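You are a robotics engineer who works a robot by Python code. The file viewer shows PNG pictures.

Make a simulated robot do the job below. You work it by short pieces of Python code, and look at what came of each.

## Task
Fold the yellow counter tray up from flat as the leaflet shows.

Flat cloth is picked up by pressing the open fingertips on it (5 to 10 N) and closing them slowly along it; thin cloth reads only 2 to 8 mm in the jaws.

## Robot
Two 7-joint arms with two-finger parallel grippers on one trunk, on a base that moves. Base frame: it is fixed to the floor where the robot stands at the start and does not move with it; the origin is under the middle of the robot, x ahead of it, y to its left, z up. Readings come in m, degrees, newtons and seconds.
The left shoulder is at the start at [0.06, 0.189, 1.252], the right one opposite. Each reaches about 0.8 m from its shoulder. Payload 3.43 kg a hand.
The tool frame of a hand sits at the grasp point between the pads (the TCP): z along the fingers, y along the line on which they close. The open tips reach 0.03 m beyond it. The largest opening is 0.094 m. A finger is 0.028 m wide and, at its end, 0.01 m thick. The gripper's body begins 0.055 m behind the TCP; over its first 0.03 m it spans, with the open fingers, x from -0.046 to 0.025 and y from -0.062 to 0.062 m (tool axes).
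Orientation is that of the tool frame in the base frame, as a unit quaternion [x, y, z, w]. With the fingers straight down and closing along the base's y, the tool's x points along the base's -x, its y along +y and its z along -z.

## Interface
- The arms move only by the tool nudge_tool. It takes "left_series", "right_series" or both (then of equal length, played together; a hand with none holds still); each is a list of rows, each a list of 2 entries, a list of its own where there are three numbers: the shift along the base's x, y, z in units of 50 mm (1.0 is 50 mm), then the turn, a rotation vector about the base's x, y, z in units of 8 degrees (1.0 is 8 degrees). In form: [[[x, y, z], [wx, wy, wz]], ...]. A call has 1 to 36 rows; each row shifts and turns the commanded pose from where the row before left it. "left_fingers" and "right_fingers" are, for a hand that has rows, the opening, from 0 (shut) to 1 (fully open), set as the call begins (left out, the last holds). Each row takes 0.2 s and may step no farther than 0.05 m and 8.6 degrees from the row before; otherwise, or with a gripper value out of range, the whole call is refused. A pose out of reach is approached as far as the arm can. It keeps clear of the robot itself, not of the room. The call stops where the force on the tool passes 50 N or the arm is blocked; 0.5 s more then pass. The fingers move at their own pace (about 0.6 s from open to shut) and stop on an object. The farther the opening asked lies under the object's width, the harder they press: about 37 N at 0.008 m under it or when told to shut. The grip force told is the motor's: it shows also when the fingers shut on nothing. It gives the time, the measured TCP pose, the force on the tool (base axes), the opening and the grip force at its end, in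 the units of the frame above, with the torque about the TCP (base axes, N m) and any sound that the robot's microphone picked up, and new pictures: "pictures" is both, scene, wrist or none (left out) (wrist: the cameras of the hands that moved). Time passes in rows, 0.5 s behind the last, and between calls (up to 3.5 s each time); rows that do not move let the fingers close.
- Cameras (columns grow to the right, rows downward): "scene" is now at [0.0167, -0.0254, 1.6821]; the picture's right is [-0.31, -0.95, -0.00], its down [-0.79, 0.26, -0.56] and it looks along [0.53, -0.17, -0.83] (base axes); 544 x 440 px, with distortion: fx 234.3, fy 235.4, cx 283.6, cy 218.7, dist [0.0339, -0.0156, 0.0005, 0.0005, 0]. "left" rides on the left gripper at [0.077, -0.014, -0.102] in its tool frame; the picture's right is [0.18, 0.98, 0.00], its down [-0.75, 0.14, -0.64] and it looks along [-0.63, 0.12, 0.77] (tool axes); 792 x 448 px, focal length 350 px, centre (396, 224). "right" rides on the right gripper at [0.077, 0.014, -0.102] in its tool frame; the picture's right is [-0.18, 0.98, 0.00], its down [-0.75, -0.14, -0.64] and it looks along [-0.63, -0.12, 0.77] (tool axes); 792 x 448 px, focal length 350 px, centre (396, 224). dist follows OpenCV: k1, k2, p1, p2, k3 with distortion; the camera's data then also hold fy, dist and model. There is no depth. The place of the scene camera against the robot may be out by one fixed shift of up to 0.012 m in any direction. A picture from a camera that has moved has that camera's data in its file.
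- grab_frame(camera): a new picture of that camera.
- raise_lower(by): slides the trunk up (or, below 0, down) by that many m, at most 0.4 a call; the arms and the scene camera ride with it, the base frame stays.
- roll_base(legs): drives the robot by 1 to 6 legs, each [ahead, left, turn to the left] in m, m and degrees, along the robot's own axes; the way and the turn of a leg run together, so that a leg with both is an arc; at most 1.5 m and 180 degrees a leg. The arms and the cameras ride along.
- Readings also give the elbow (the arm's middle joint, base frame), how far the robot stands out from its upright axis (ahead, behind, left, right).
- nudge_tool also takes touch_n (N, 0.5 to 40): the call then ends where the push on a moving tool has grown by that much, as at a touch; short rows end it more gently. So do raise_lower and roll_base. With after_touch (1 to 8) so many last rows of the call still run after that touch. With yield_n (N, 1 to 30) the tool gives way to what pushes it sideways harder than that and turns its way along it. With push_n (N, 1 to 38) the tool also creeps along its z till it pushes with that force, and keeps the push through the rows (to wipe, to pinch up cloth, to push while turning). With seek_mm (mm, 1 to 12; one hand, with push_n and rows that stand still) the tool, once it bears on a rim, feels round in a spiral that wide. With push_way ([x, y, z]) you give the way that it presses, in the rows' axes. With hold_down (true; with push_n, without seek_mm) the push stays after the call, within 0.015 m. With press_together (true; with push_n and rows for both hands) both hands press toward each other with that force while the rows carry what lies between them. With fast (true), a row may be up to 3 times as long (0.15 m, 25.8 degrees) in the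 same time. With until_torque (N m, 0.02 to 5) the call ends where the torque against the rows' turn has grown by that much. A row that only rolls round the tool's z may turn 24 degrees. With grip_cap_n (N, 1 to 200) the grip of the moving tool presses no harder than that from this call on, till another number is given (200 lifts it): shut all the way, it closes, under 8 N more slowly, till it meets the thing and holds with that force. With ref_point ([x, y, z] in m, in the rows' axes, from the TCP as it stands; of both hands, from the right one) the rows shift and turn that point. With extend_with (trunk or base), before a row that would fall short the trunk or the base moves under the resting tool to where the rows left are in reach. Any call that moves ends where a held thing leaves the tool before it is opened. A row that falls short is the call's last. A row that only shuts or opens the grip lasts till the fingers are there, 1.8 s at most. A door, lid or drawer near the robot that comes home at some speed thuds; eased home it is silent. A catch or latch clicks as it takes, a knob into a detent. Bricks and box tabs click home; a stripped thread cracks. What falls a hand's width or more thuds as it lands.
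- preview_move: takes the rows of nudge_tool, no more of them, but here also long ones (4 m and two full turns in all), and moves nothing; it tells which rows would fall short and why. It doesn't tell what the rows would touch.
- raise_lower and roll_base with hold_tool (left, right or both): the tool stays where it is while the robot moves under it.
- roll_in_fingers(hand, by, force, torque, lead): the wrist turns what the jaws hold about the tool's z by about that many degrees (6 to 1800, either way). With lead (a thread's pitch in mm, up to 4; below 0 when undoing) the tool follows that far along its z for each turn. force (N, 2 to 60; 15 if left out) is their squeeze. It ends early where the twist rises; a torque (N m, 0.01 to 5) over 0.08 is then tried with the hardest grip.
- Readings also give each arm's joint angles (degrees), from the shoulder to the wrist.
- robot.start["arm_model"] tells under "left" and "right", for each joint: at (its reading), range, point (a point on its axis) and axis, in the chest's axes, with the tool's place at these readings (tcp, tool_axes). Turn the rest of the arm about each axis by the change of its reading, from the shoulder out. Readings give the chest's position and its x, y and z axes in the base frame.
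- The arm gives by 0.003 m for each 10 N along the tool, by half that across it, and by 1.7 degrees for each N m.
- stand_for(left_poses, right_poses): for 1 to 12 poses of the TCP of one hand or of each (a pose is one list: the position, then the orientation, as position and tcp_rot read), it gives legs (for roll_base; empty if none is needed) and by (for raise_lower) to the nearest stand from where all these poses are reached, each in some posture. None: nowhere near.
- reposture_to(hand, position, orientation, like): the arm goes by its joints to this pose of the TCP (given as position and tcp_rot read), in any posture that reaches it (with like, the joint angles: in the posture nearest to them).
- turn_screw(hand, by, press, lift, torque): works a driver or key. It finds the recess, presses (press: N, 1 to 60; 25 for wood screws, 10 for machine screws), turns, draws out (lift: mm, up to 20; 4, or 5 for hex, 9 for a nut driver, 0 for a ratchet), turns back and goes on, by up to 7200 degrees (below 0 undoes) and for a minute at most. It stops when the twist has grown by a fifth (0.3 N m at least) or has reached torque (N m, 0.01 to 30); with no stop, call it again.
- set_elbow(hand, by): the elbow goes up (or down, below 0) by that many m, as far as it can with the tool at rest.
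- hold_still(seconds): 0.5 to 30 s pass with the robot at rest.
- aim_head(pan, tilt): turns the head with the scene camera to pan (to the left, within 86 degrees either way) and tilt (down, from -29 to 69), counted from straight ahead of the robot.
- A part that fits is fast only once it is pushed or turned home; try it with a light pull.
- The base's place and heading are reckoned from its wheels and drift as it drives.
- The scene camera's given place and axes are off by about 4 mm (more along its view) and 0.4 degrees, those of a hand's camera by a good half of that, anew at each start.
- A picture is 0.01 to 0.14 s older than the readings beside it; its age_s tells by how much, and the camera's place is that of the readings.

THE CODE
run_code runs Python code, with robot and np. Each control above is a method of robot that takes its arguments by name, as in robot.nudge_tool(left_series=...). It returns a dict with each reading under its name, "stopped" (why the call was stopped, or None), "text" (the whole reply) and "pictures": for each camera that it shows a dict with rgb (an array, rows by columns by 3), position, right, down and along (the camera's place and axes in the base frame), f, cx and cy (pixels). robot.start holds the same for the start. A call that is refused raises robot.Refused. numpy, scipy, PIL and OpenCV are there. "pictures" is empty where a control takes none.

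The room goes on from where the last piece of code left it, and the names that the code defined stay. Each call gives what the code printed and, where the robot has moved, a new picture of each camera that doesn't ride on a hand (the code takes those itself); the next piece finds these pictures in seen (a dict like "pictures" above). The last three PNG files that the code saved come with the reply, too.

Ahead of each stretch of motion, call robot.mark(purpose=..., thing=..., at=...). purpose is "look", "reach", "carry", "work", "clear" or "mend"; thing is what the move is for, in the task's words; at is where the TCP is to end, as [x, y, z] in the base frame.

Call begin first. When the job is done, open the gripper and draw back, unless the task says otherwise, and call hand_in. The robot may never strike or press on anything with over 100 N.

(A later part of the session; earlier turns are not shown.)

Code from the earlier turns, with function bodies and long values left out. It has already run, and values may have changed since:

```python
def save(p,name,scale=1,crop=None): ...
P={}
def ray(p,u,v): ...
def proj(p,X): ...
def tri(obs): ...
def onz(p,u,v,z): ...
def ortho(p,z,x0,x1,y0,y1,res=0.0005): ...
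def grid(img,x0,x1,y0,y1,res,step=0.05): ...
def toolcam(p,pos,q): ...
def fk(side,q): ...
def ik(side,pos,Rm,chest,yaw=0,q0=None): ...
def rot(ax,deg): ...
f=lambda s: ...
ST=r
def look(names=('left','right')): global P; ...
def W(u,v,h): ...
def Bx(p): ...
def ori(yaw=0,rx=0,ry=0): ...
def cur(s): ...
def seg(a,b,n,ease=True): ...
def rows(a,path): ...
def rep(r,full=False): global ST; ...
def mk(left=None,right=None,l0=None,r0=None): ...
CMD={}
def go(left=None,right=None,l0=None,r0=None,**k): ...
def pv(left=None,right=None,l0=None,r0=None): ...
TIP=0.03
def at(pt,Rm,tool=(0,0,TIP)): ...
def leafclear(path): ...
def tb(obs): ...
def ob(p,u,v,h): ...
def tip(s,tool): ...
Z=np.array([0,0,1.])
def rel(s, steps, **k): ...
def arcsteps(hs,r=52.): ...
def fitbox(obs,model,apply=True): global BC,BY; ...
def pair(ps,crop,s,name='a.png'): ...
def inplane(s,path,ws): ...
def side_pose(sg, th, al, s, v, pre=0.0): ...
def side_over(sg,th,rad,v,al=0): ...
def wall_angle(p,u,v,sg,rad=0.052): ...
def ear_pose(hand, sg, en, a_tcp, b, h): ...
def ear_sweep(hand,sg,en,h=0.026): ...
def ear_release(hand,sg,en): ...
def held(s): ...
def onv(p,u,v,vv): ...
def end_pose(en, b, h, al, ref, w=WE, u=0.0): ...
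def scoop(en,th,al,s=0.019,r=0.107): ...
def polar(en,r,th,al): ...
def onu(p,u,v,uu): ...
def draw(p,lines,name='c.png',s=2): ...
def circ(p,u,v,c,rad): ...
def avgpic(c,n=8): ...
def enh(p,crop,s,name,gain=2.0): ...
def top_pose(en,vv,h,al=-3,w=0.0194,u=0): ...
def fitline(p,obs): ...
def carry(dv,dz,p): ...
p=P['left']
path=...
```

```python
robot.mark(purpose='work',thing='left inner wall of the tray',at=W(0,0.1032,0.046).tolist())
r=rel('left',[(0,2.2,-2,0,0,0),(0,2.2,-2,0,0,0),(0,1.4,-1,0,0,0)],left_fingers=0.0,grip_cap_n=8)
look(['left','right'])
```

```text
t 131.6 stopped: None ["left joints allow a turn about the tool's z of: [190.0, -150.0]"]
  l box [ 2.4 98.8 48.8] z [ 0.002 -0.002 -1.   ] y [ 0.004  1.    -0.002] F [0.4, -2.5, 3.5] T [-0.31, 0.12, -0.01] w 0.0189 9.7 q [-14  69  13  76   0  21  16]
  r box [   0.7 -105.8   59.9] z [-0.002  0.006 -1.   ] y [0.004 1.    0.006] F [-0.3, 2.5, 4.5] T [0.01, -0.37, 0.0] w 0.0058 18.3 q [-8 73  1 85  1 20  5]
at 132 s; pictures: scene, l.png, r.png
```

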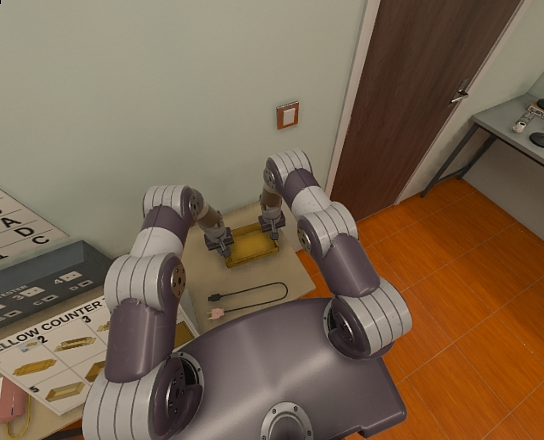

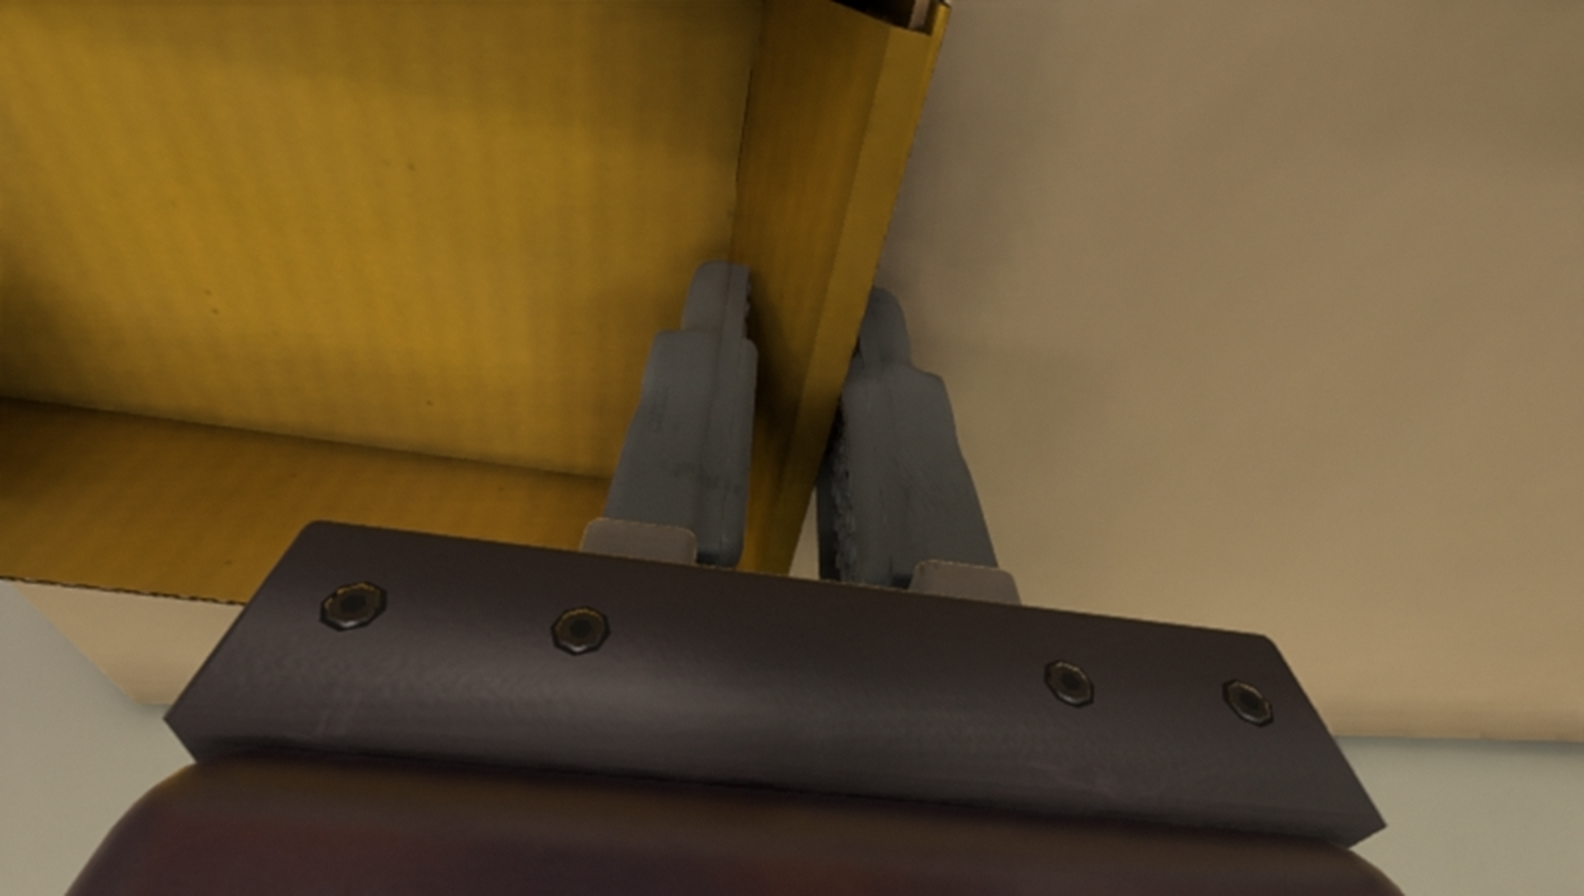

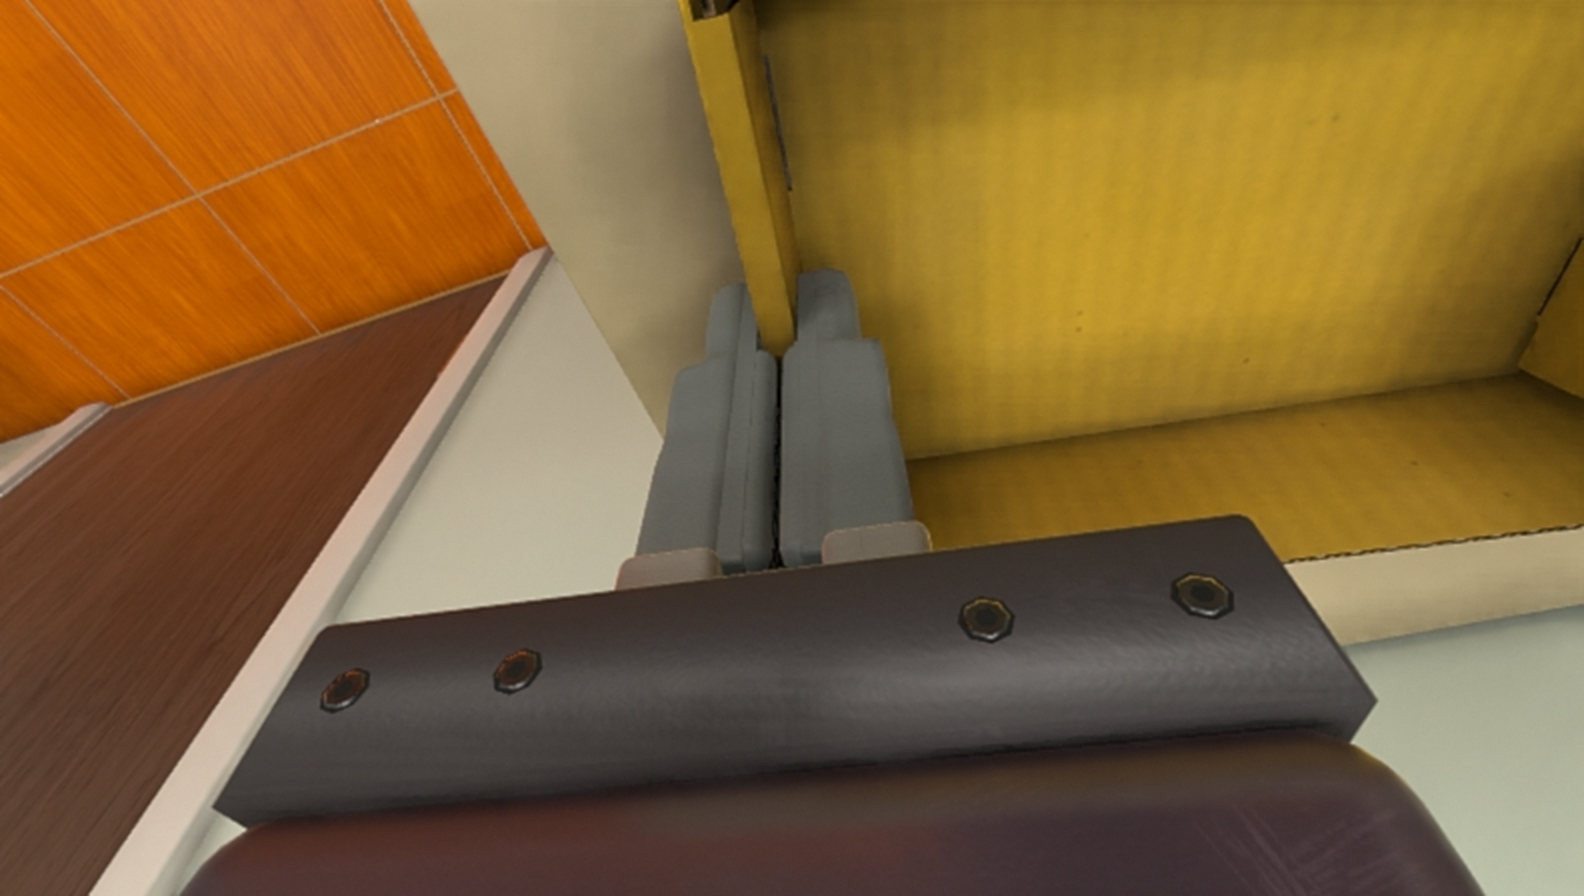

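```python
robot.mark(purpose='work',thing='left inner wall of the tray',at=W(0,0.1032,0.049).tolist())
r=rel('left',[(-0.5,2.4,1.0,0,0,0),(-0.5,1.4,0.8,0,0,0),(0,0,0,0,0,0)],left_fingers=0.0,grip_cap_n=26)
look(['left','right'])
```

```text
t 132.8 stopped: None ["left joints allow a turn about the tool's z of: [190.0, -150.0]"]
  l box [  0.4 103.1  48.4] z [ 0.004 -0.002 -1.   ] y [ 0.     1.    -0.002] F [2.6, -3.3, 2.0] T [-0.13, 0.22, 0.03] w 0.0105 21.4 q [-14  69  14  77   0  21  16]
  r box [  -0.1 -103.9   60.4] z [ 0.    0.01 -1.  ] y [0.002 1.    0.01 ] F [-1.0, 3.7, 4.1] T [0.03, -0.21, 0.09] w 0.0058 18.1 q [-8 73  1 85  1 20  5]
at 133 s; pictures: scene, l.png, r.png
```

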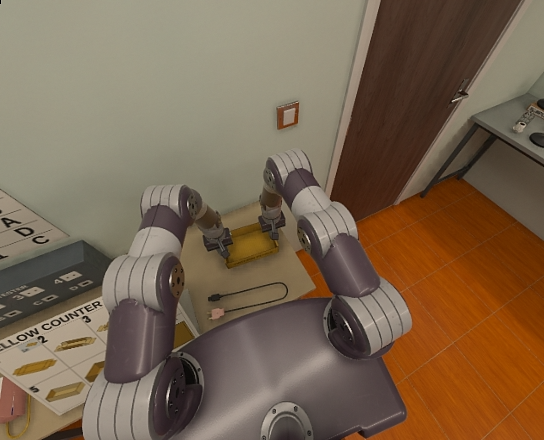

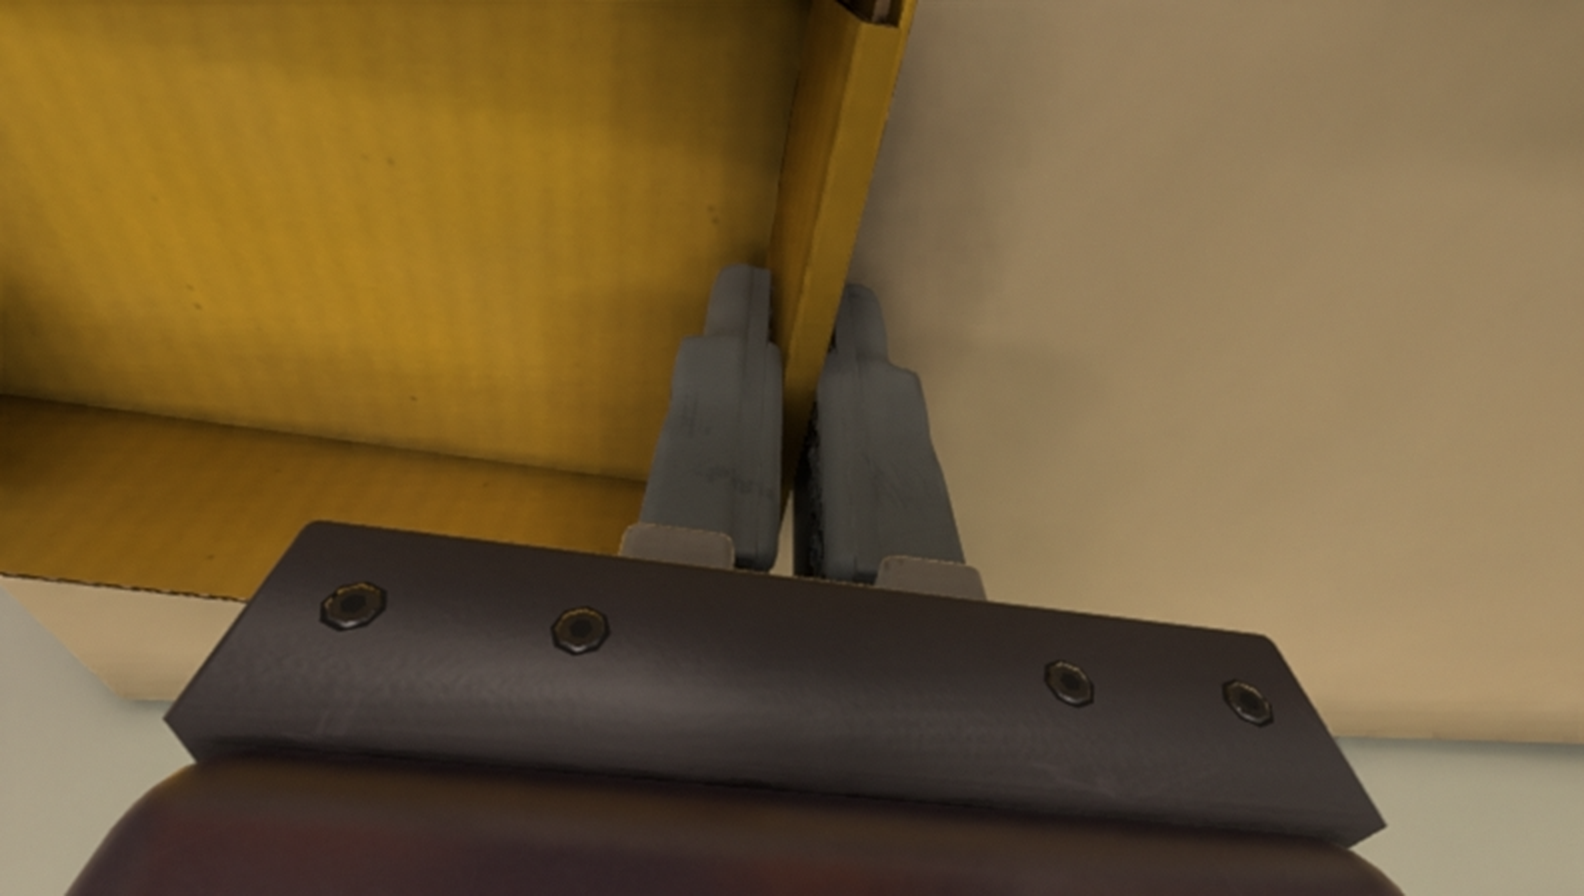

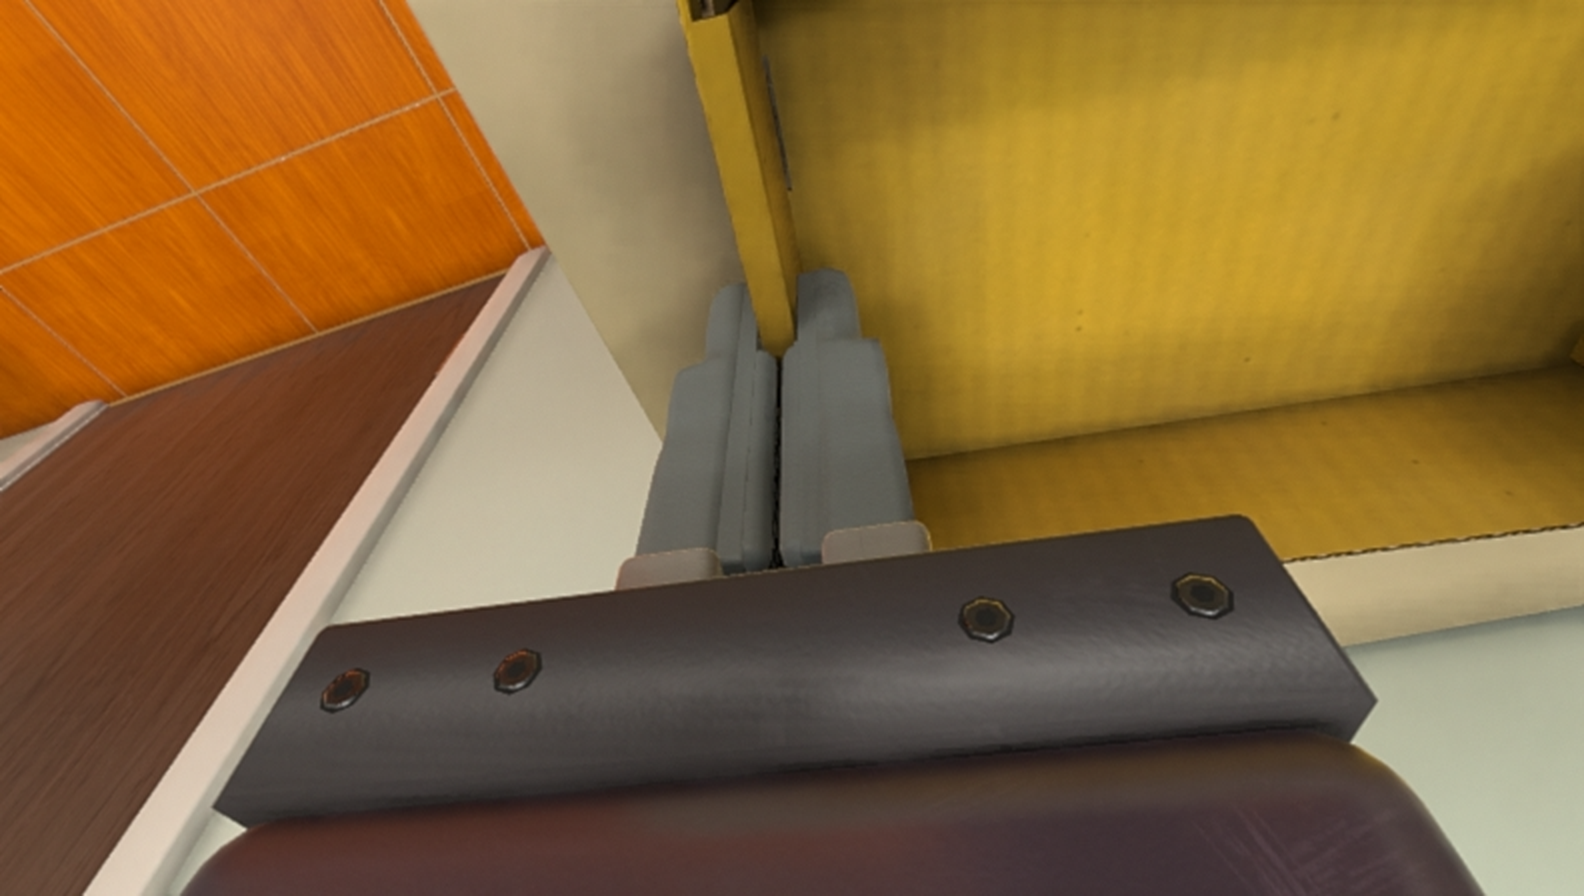

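```python
robot.mark(purpose='work',thing='left inner wall of the tray',at=W(0,0.1015,0.0485).tolist())
r=rel('left',[(0.15,-0.6,0,1.75,0,0)]*4+[(0,0,0,0,0,0)],grip_cap_n=24,ref_point=[0,0,0.006])
look(['left','right'])
```

```text
t 134.2 stopped: None ["left joints allow a turn about the tool's z of: [200.0, -140.0]"]
  l box [  0.5 101.3  49.2] z [ 0.006  0.106 -0.994] y [-0.     0.994  0.106] F [1.7, -1.0, 3.6] T [-0.62, 0.22, -0.02] w 0.0109 22.6 q [-17  70  13  74 -14  25  32]
  r box [  -0.1 -104.3   60.4] z [-0.004  0.01  -1.   ] y [0.002 1.    0.01 ] F [-1.6, 1.2, 5.4] T [0.03, -0.21, 0.07] w 0.0058 18.3 q [-8 73  1 85  1 20  5]
at 134 s; pictures: scene, l.png, r.png
```

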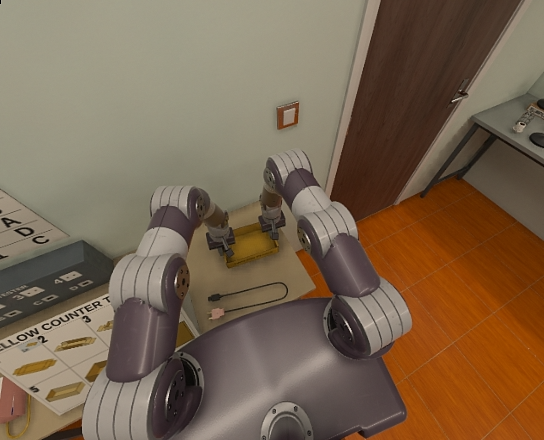

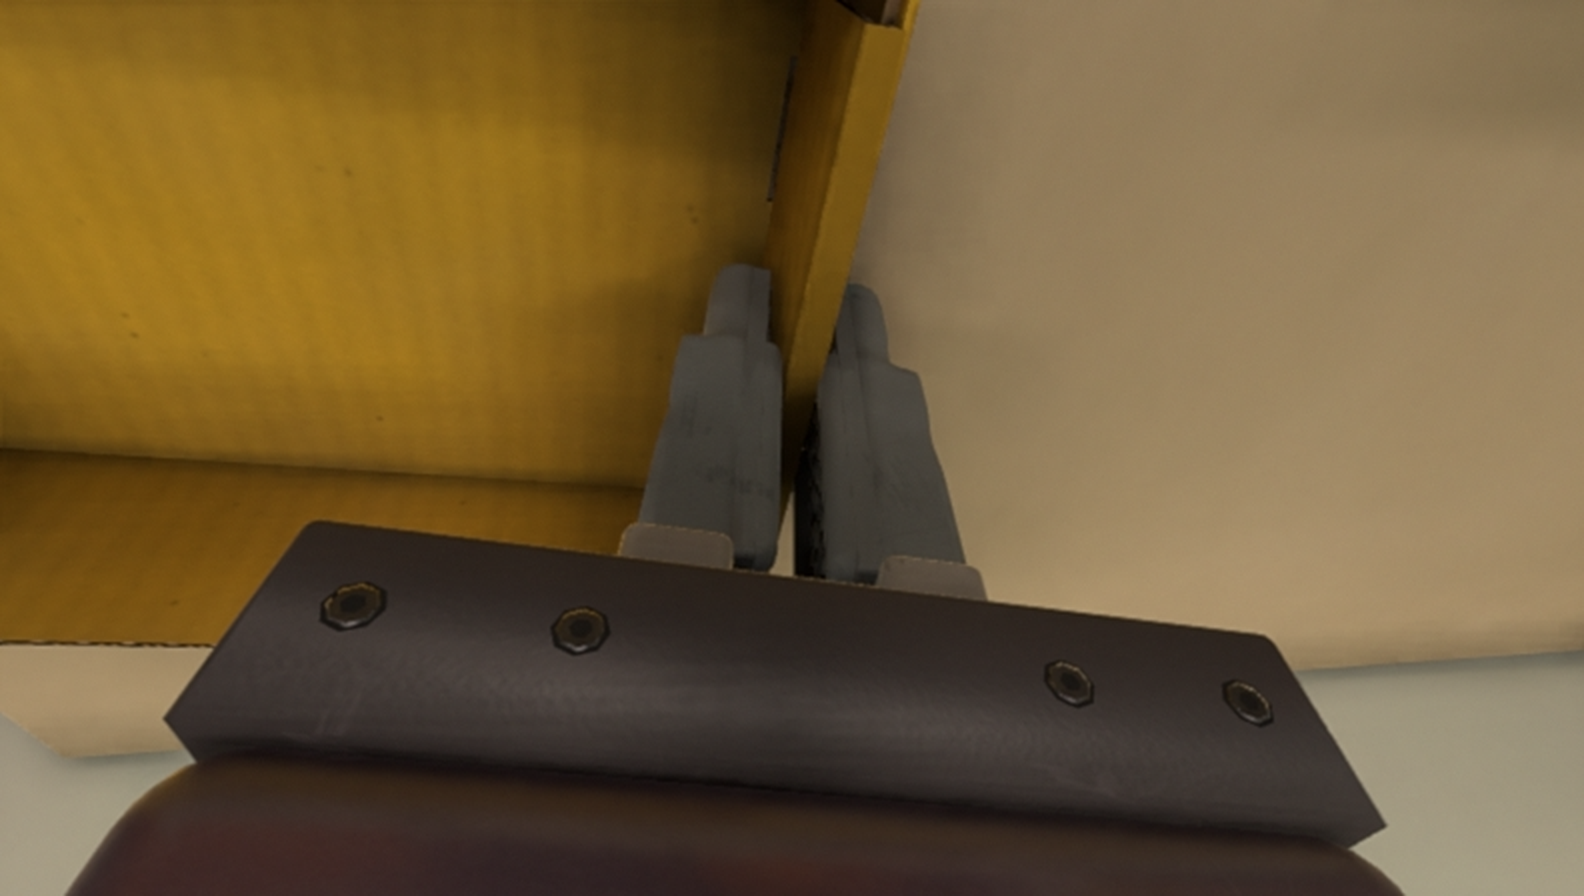

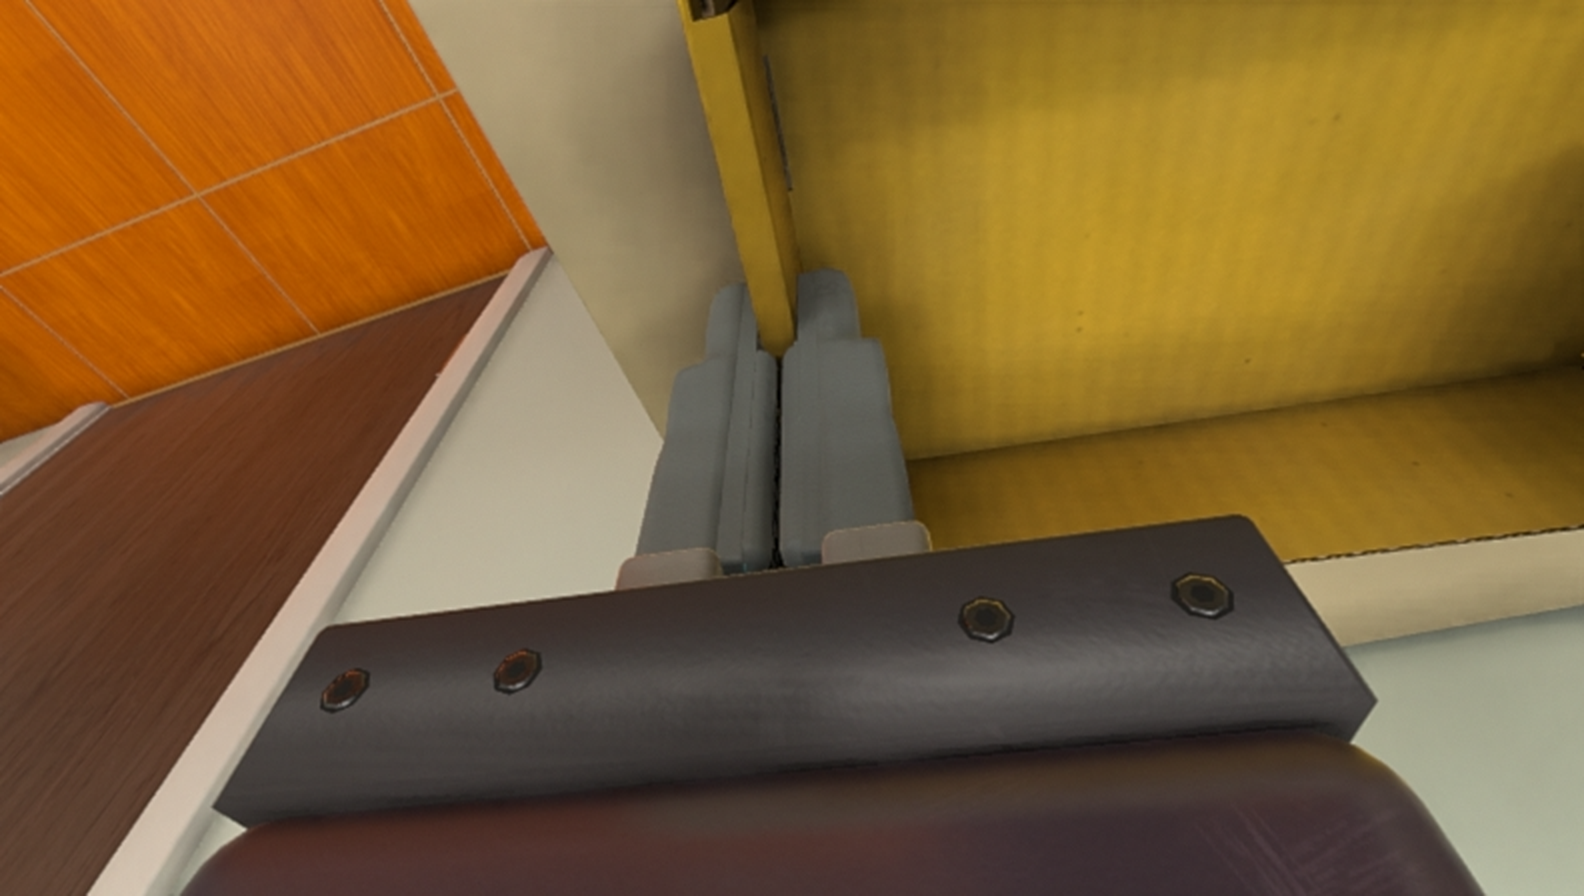

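```python
robot.mark(purpose='work',thing='left inner wall of the tray',at=W(0,0.1015,0.0485).tolist())
r=rel('left',[(0,0,0,0,0,0)]*2,grip_cap_n=4)
look(['left'])
a=P['left']
r=rel('left',[(0,0.3,0.5,-1.5,0,0),(0,0.3,0.5,-1.5,0,0),(0,0,0.5,-1,0,0)],left_fingers=0.0194/0.094,ref_point=[0,0,0.006])
look(['left','right'])
from PIL import Image
Image.fromarray(np.hstack([a['rgb'][:200,330:500],P['left']['rgb'][:200,330:500]])).resize((340*4,800),Image.LANCZOS).save('c.png')
```

```text
t 135.0 stopped: None ["left joints allow a turn about the tool's z of: [200.0, -140.0]"]
  l box [  0.4 101.2  48.7] z [ 0.004  0.118 -0.993] y [-0.     0.993  0.118] F [0.2, -0.9, 2.7] T [-0.16, 0.09, -0.03] w 0.0118 5.1 q [-17  70  13  74 -15  26  34]
  r box [  -0.1 -104.3   60.4] z [-0.004  0.008 -1.   ] y [0.002 1.    0.008] F [-0.5, 1.5, 3.9] T [-0.05, -0.28, 0.08] w 0.0058 18.3 q [-8 73  1 85  1 20  5]
t 136.0 stopped: None ["left joints allow a turn about the tool's z of: [190.0, -140.0]"]
  l box [  0.1 101.7  48.9] z [ 0.005  0.06  -0.998] y [-0.     0.998  0.06 ] F [0.3, 0.1, -0.4] T [0.03, 0.0, 0.02] w 0.0211 0.1 q [-16  69  13  76  -8  23  26]
  r box [   0.4 -105.5   60.2] z [-0.002  0.008 -1.   ] y [0.004 1.    0.008] F [0.7, 0.8, 4.5] T [0.01, 0.1, 0.04] w 0.0058 18.1 q [-8 73  1 85  1 20  5]
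at 136 s; pictures: scene, l.png, r.png, c.png
```

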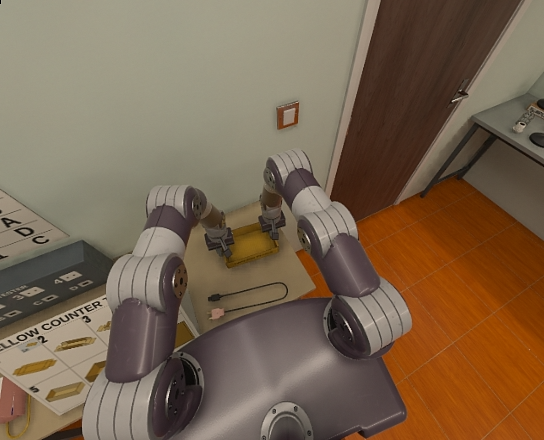

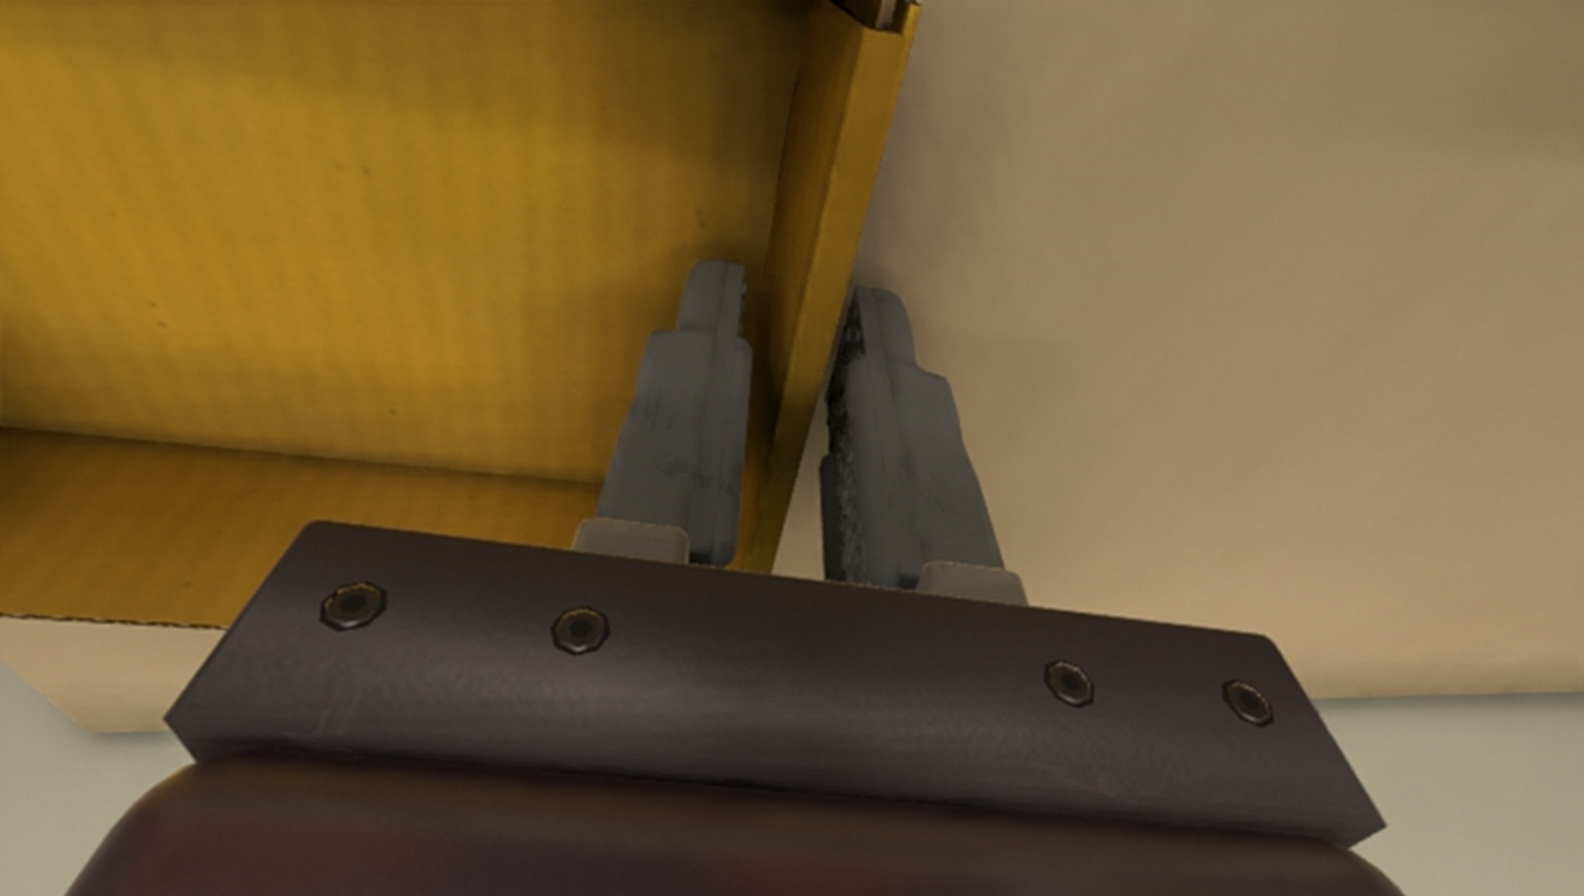

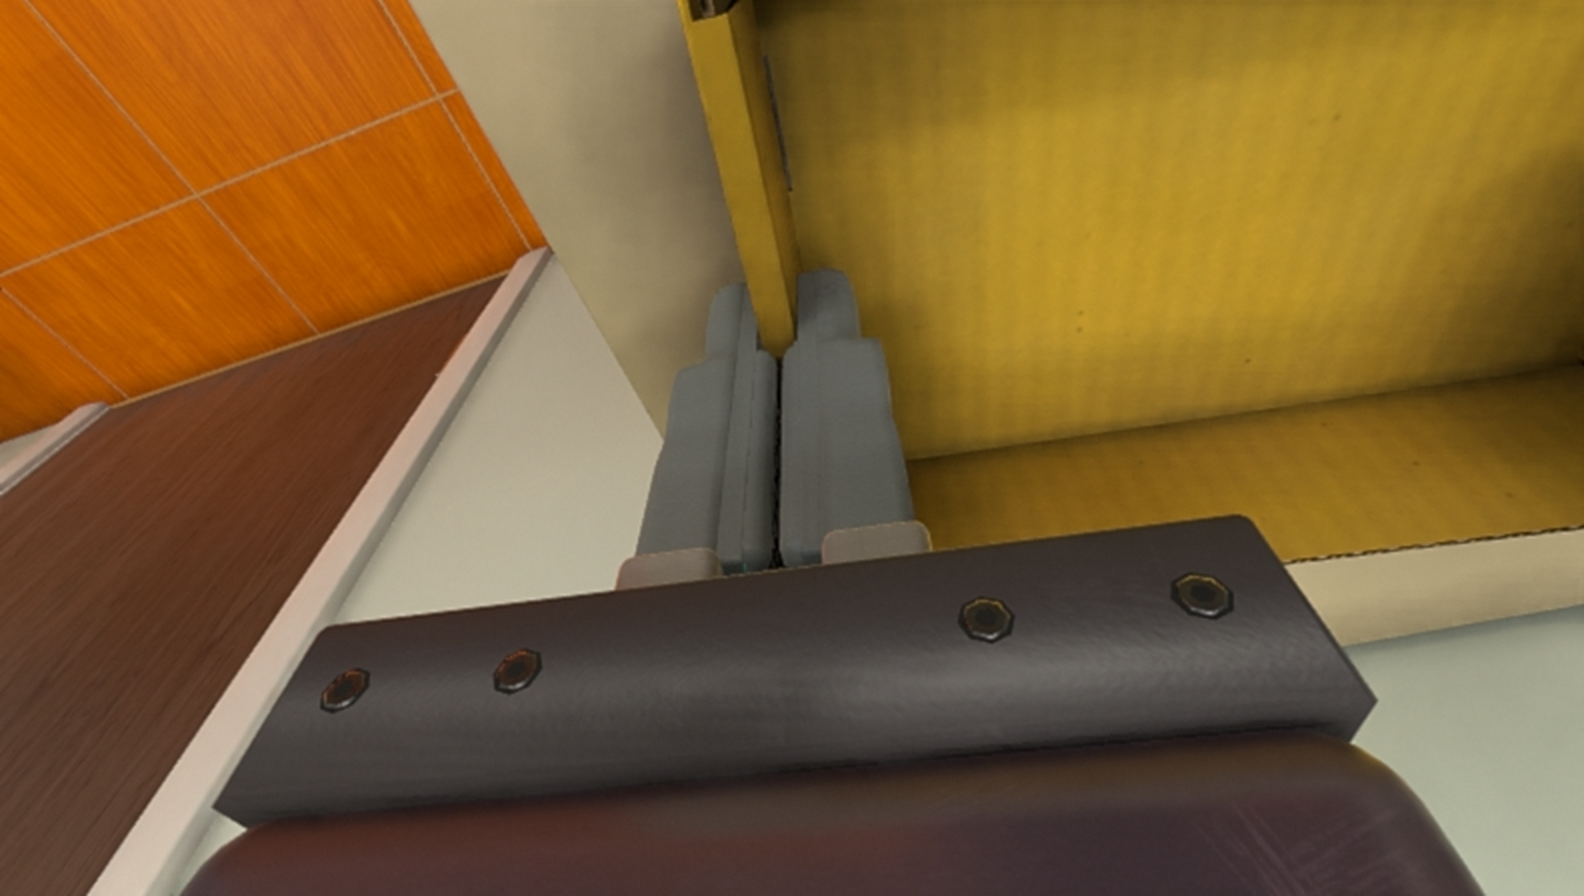

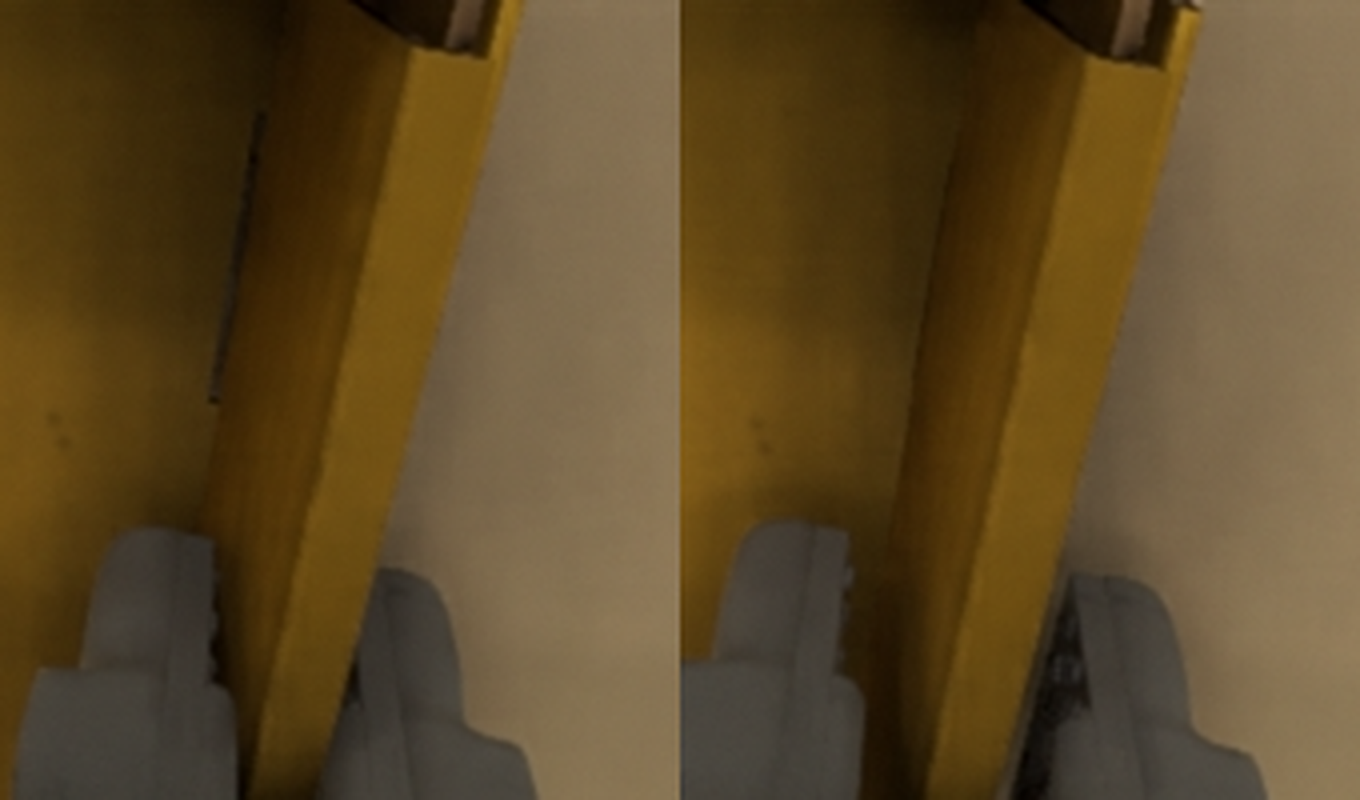

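```python
p=P['left']
for px in [(863,29),(901,35),(912,38),(816,238),(857,238),(757,545),(780,545)]:
    print(px, ob(p,*px,0.054), ob(p,*px,0.052))
for px in [(797,80),(775,205)]:
    print('foot',px, ob(p,*px,0.0))
print('slot', ob(a,330*2+258/2,115/2,0), ob(a,330*2+210/2,402/2,0))
print(tip('left',(0,0.0211/2,TIP)),tip('left',(0,-0.0211/2,TIP)))
```

```text
(863, 29) [-64.2  99.5  54. ] [-63.9  99.9  52. ]
(901, 35) [-64.4 104.3  54. ] [-64.1 104.7  52. ]
(912, 38) [-64.3 105.7  54. ] [-64.  106.2  52. ]
(816, 238) [-37.3  99.3  54. ] [-36.5  99.7  52. ]
(857, 238) [-38.3 105.3  54. ] [-37.4 105.7  52. ]
(757, 545) [ 29.7 100.9  54. ] [ 31.9 101.3  52. ]
(780, 545) [ 29.1 105.6  54. ] [ 31.3 106.1  52. ]
foot (797, 80) [-45.7  98.4   0. ]
foot (775, 205) [-20.5  98.3   0. ]
slot [-48.   99.2   0. ] [-19.9  99.2   0. ]
[  0.2 114.   19.6] [ 0.2 92.9 18.3]
at 136 s; pictures: none, as the robot has not moved
```

```python
w=0.0211
path=[top_pose(1,vv,h,w=w) for vv,h in [(0.1135,0.032),(0.112,0.050),(0.109,0.061),(0.100,0.062),(0.0975,0.059),(0.0975,0.0565)]]
robot.mark(purpose='reach',thing='top of the left end wall',at=path[-1][0].tolist())
r=go(left=path,l0=cur('left'),grip_cap_n=200)
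print(tip('left',(0,w/2,TIP)))
look(['left']); a=P['left']
robot.mark(purpose='work',thing='top of the left end wall',at=top_pose(1,0.0975,0.0524,w=w)[0].tolist())
r=rel('left',[(0,0,0)]*7,push_n=14,push_way=[0,0,-1])
print(r['text'])
print(tip('left',(0,w/2,TIP)))
look(['left','right'])
```

```text
t 137.5 stopped: None ["left joints allow a turn about the tool's z of: [190.0, -140.0]"]
  l box [ 0.2 85.6 86.7] z [-0.003  0.044 -0.999] y [0.002 0.999 0.044] F [-0.2, 0.1, -0.7] T [0.0, -0.04, 0.0] w 0.0211 0.0 q [-17  64  13  79  -6  26  24]
  r box [   0.4 -105.6   60.2] z [-0.002  0.006 -1.   ] y [0.004 1.    0.006] F [0.1, 0.3, 3.0] T [0.0, 0.09, -0.02] w 0.0058 17.9 q [-8 73  1 85  1 20  5]
[ 0.2 97.4 57.2]
t 139.1 stopped: None ["left joints allow a turn about the tool's z of: [190.0, -140.0]", 'heard: click, click']
  l box [ 0.1 85.  81.6] z [-0.001  0.054 -0.999] y [-0.     0.999  0.054] F [-3.6, -0.2, 15.2] T [0.25, 0.09, -0.03] w 0.0212 0.2 q [-17  65  13  78  -6  26  25]
  r box [   0.3 -105.7   60.2] z [ 0.     0.006 -1.   ] y [0.004 1.    0.006] F [0.8, 1.7, 4.7] T [-0.02, 0.16, 0.01] w 0.0058 18.3 q [-8 73  1 85  1 21  5]
time: 139.1
left_position: [0.6189, -0.1651, 0.8826]
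left_tcp_rot: [-0.019, 0.999, 0.027, -0.001]
left_force: [-3.6, -0.2, 15.2]
left_mean force: [-2.3, -0.73, 11.28]
left_torque: [0.25, 0.09, -0.03]
left_gripper_width: 0.0212
left_gripper_force: 0.2
left_joint angles: [-17.3, 64.8, 12.8, 77.6, -6.2, 25.9, 25.1]
left_elbow: [0.4816, -0.1336, 1.3179]
right_position: [0.6263, -0.3556, 0.8612]
right_tcp_rot: [-0.017, 1.0, 0.003, 0.0]
right_force: [0.8, 1.7, 4.7]
right_mean force: [1.31, 1.43, 3.64]
right_torque: [-0.02, 0.16, 0.01]
right_gripper_width: 0.0058
right_gripper_force: 18.3
right_joint angles: [-8.1, 73.2, 1.1, 85.0, 1.1, 20.6, 5.0]
right_elbow: [0.4969, -0.375, 1.3113]
left joints allow a turn about the tool's z of: [190.0, -140.0]
trunk travel left (down, up): [-0.824, 0.166]
robot x, y, heading: [0.1274, -0.2283, -0.1]
stands out: [0.545, 0.252, 0.271, 0.263]
chest position: [0.1288, -0.2304, 1.2512]
chest axes: [[1.0, -0.0015, -0.0007], [0.0015, 1.0, 0.0002], [0.0007, -0.0002, 1.0]]
head pan, tilt: [-18.2, 55.8]
heard: click, click
[ 0.1 97.1 52.2]
at 139 s; pictures: scene, l.png, r.png
```

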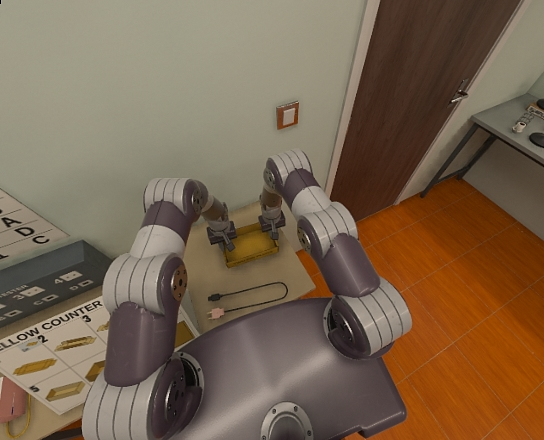

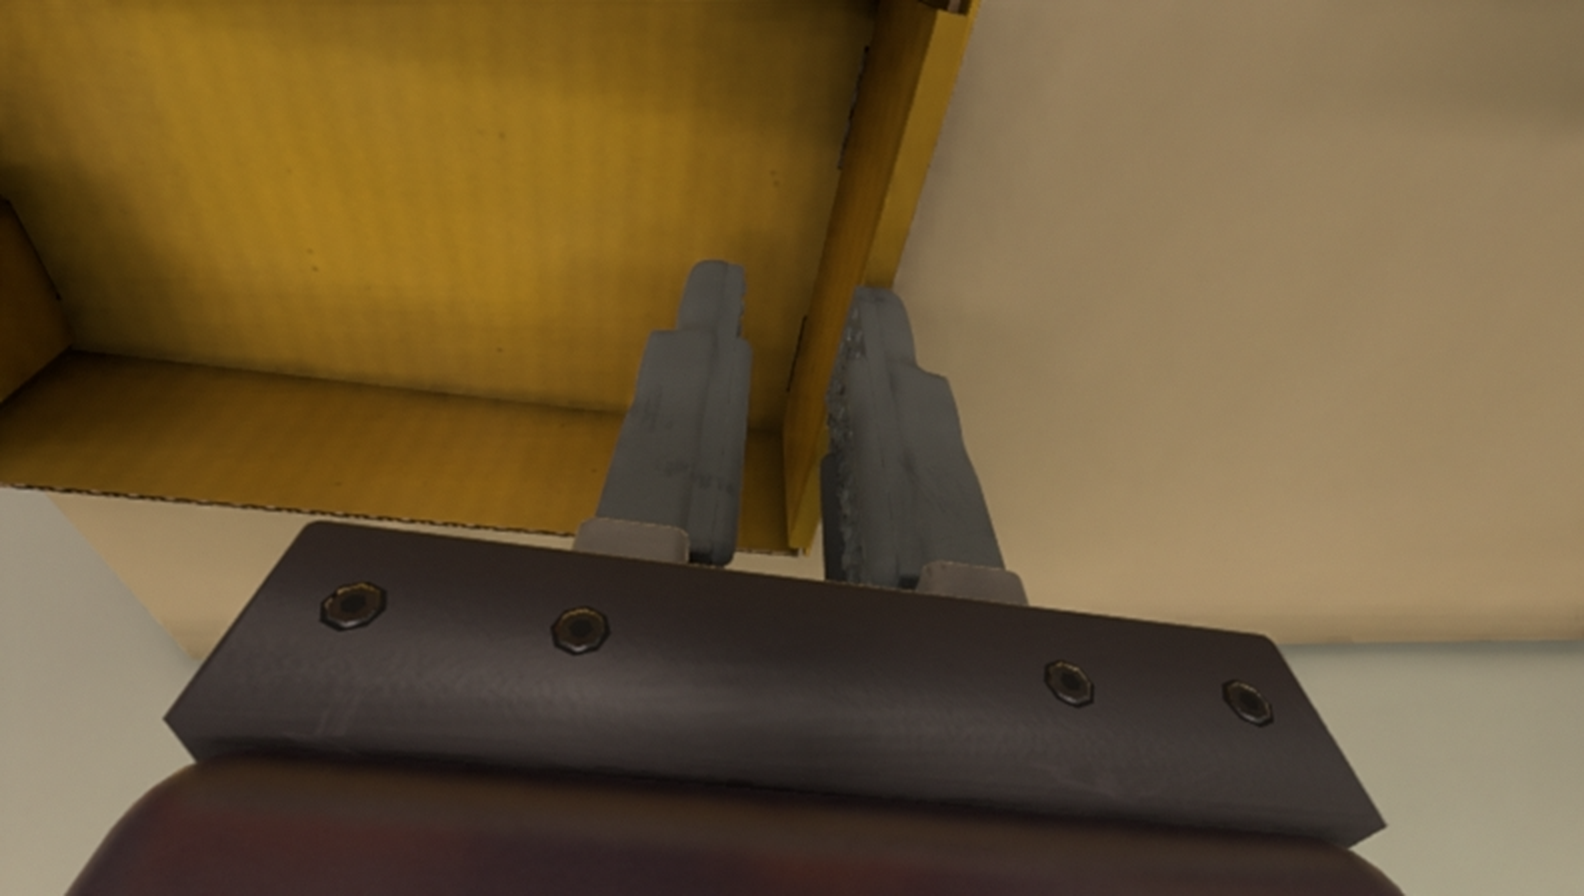

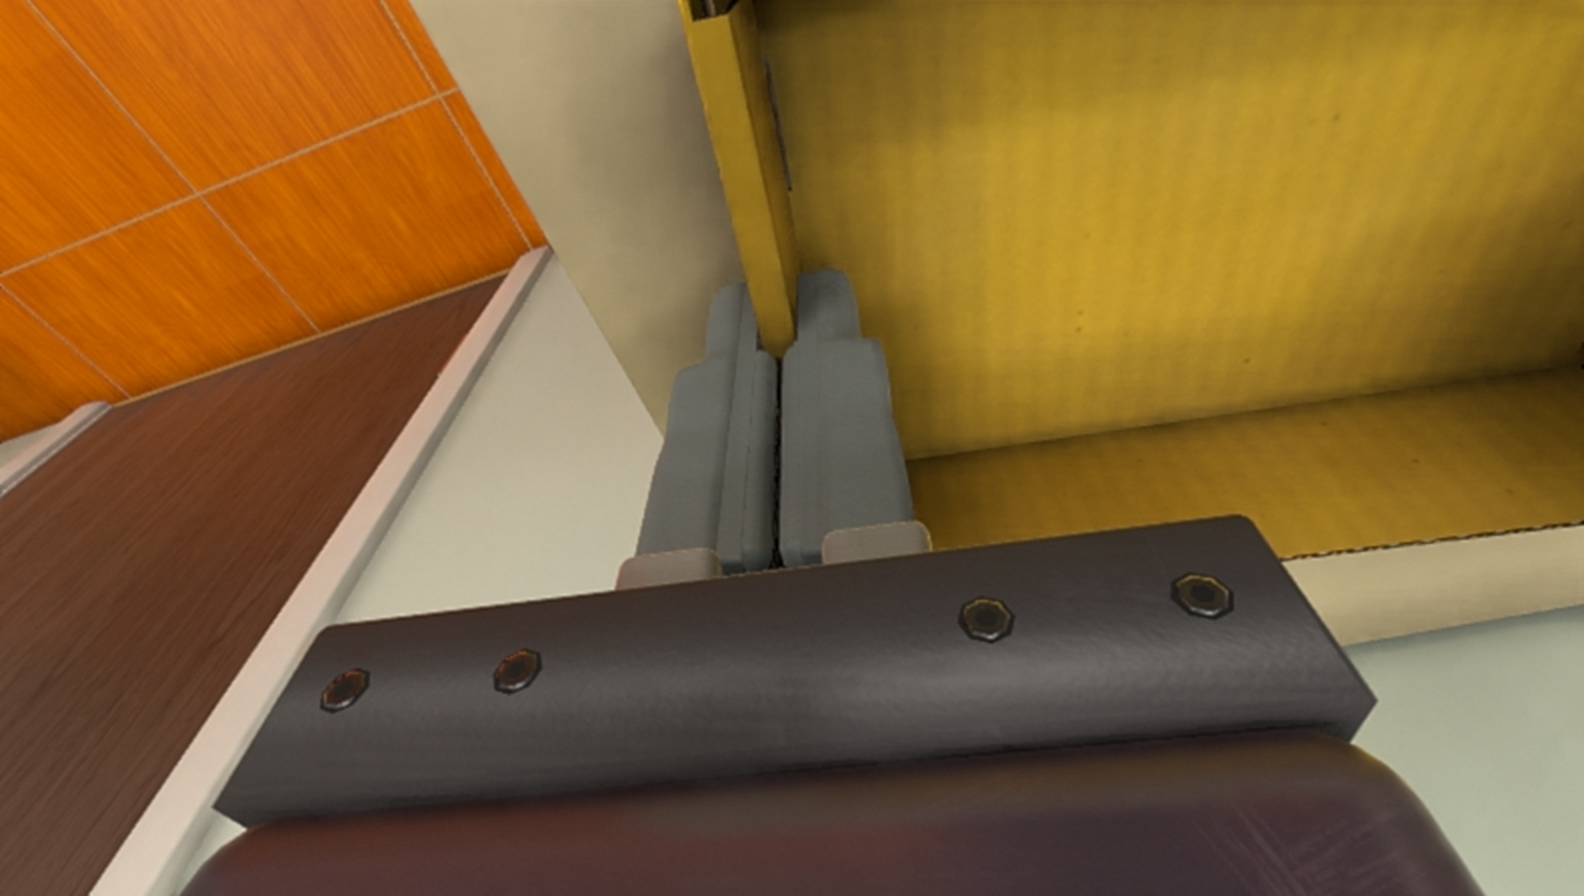

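```python
l0=held('left'); r0=CMD['right']
lp=cur('left'); rp=cur('right')
lpath=[(lp[0]+Z*dz,lp[1]) for dz in (0.001,0.010,0.025,0.040,0.050)]
rpath=[(rp[0]+Z*dz,rp[1]) for dz in (-0.001,0.0,0.006,0.022,0.036)]
robot.mark(purpose='clear',thing='yellow counter tray',at=rpath[-1][0].tolist())
r=go(left=lpath,right=rpath,l0=l0,r0=r0,left_fingers=0.35,right_fingers=0.35,grip_cap_n=200)
look(['left','right'])
```

```text
t 140.6 stopped: None ["left joints allow a turn about the tool's z of: [190.0, -140.0]", "right joints allow a turn about the tool's z of: [170.0, -170.0]"]
  l box [ -0.2  85.4 131.9] z [-0.005  0.04  -0.999] y [-0.002  0.999  0.04 ] F [0.6, -0.1, 0.2] T [0.01, 0.02, -0.01] w 0.0329 0.0 q [-17  56  13  83  -5  29  23]
  r box [   1.1 -106.8   95.7] z [ 0.     0.006 -1.   ] y [0.004 1.    0.006] F [-0.2, -0.5, 0.1] T [-0.04, 0.01, -0.01] w 0.0328 0.0 q [-8 67  1 89  1 22  5]
at 141 s; pictures: scene, l.png, r.png
```

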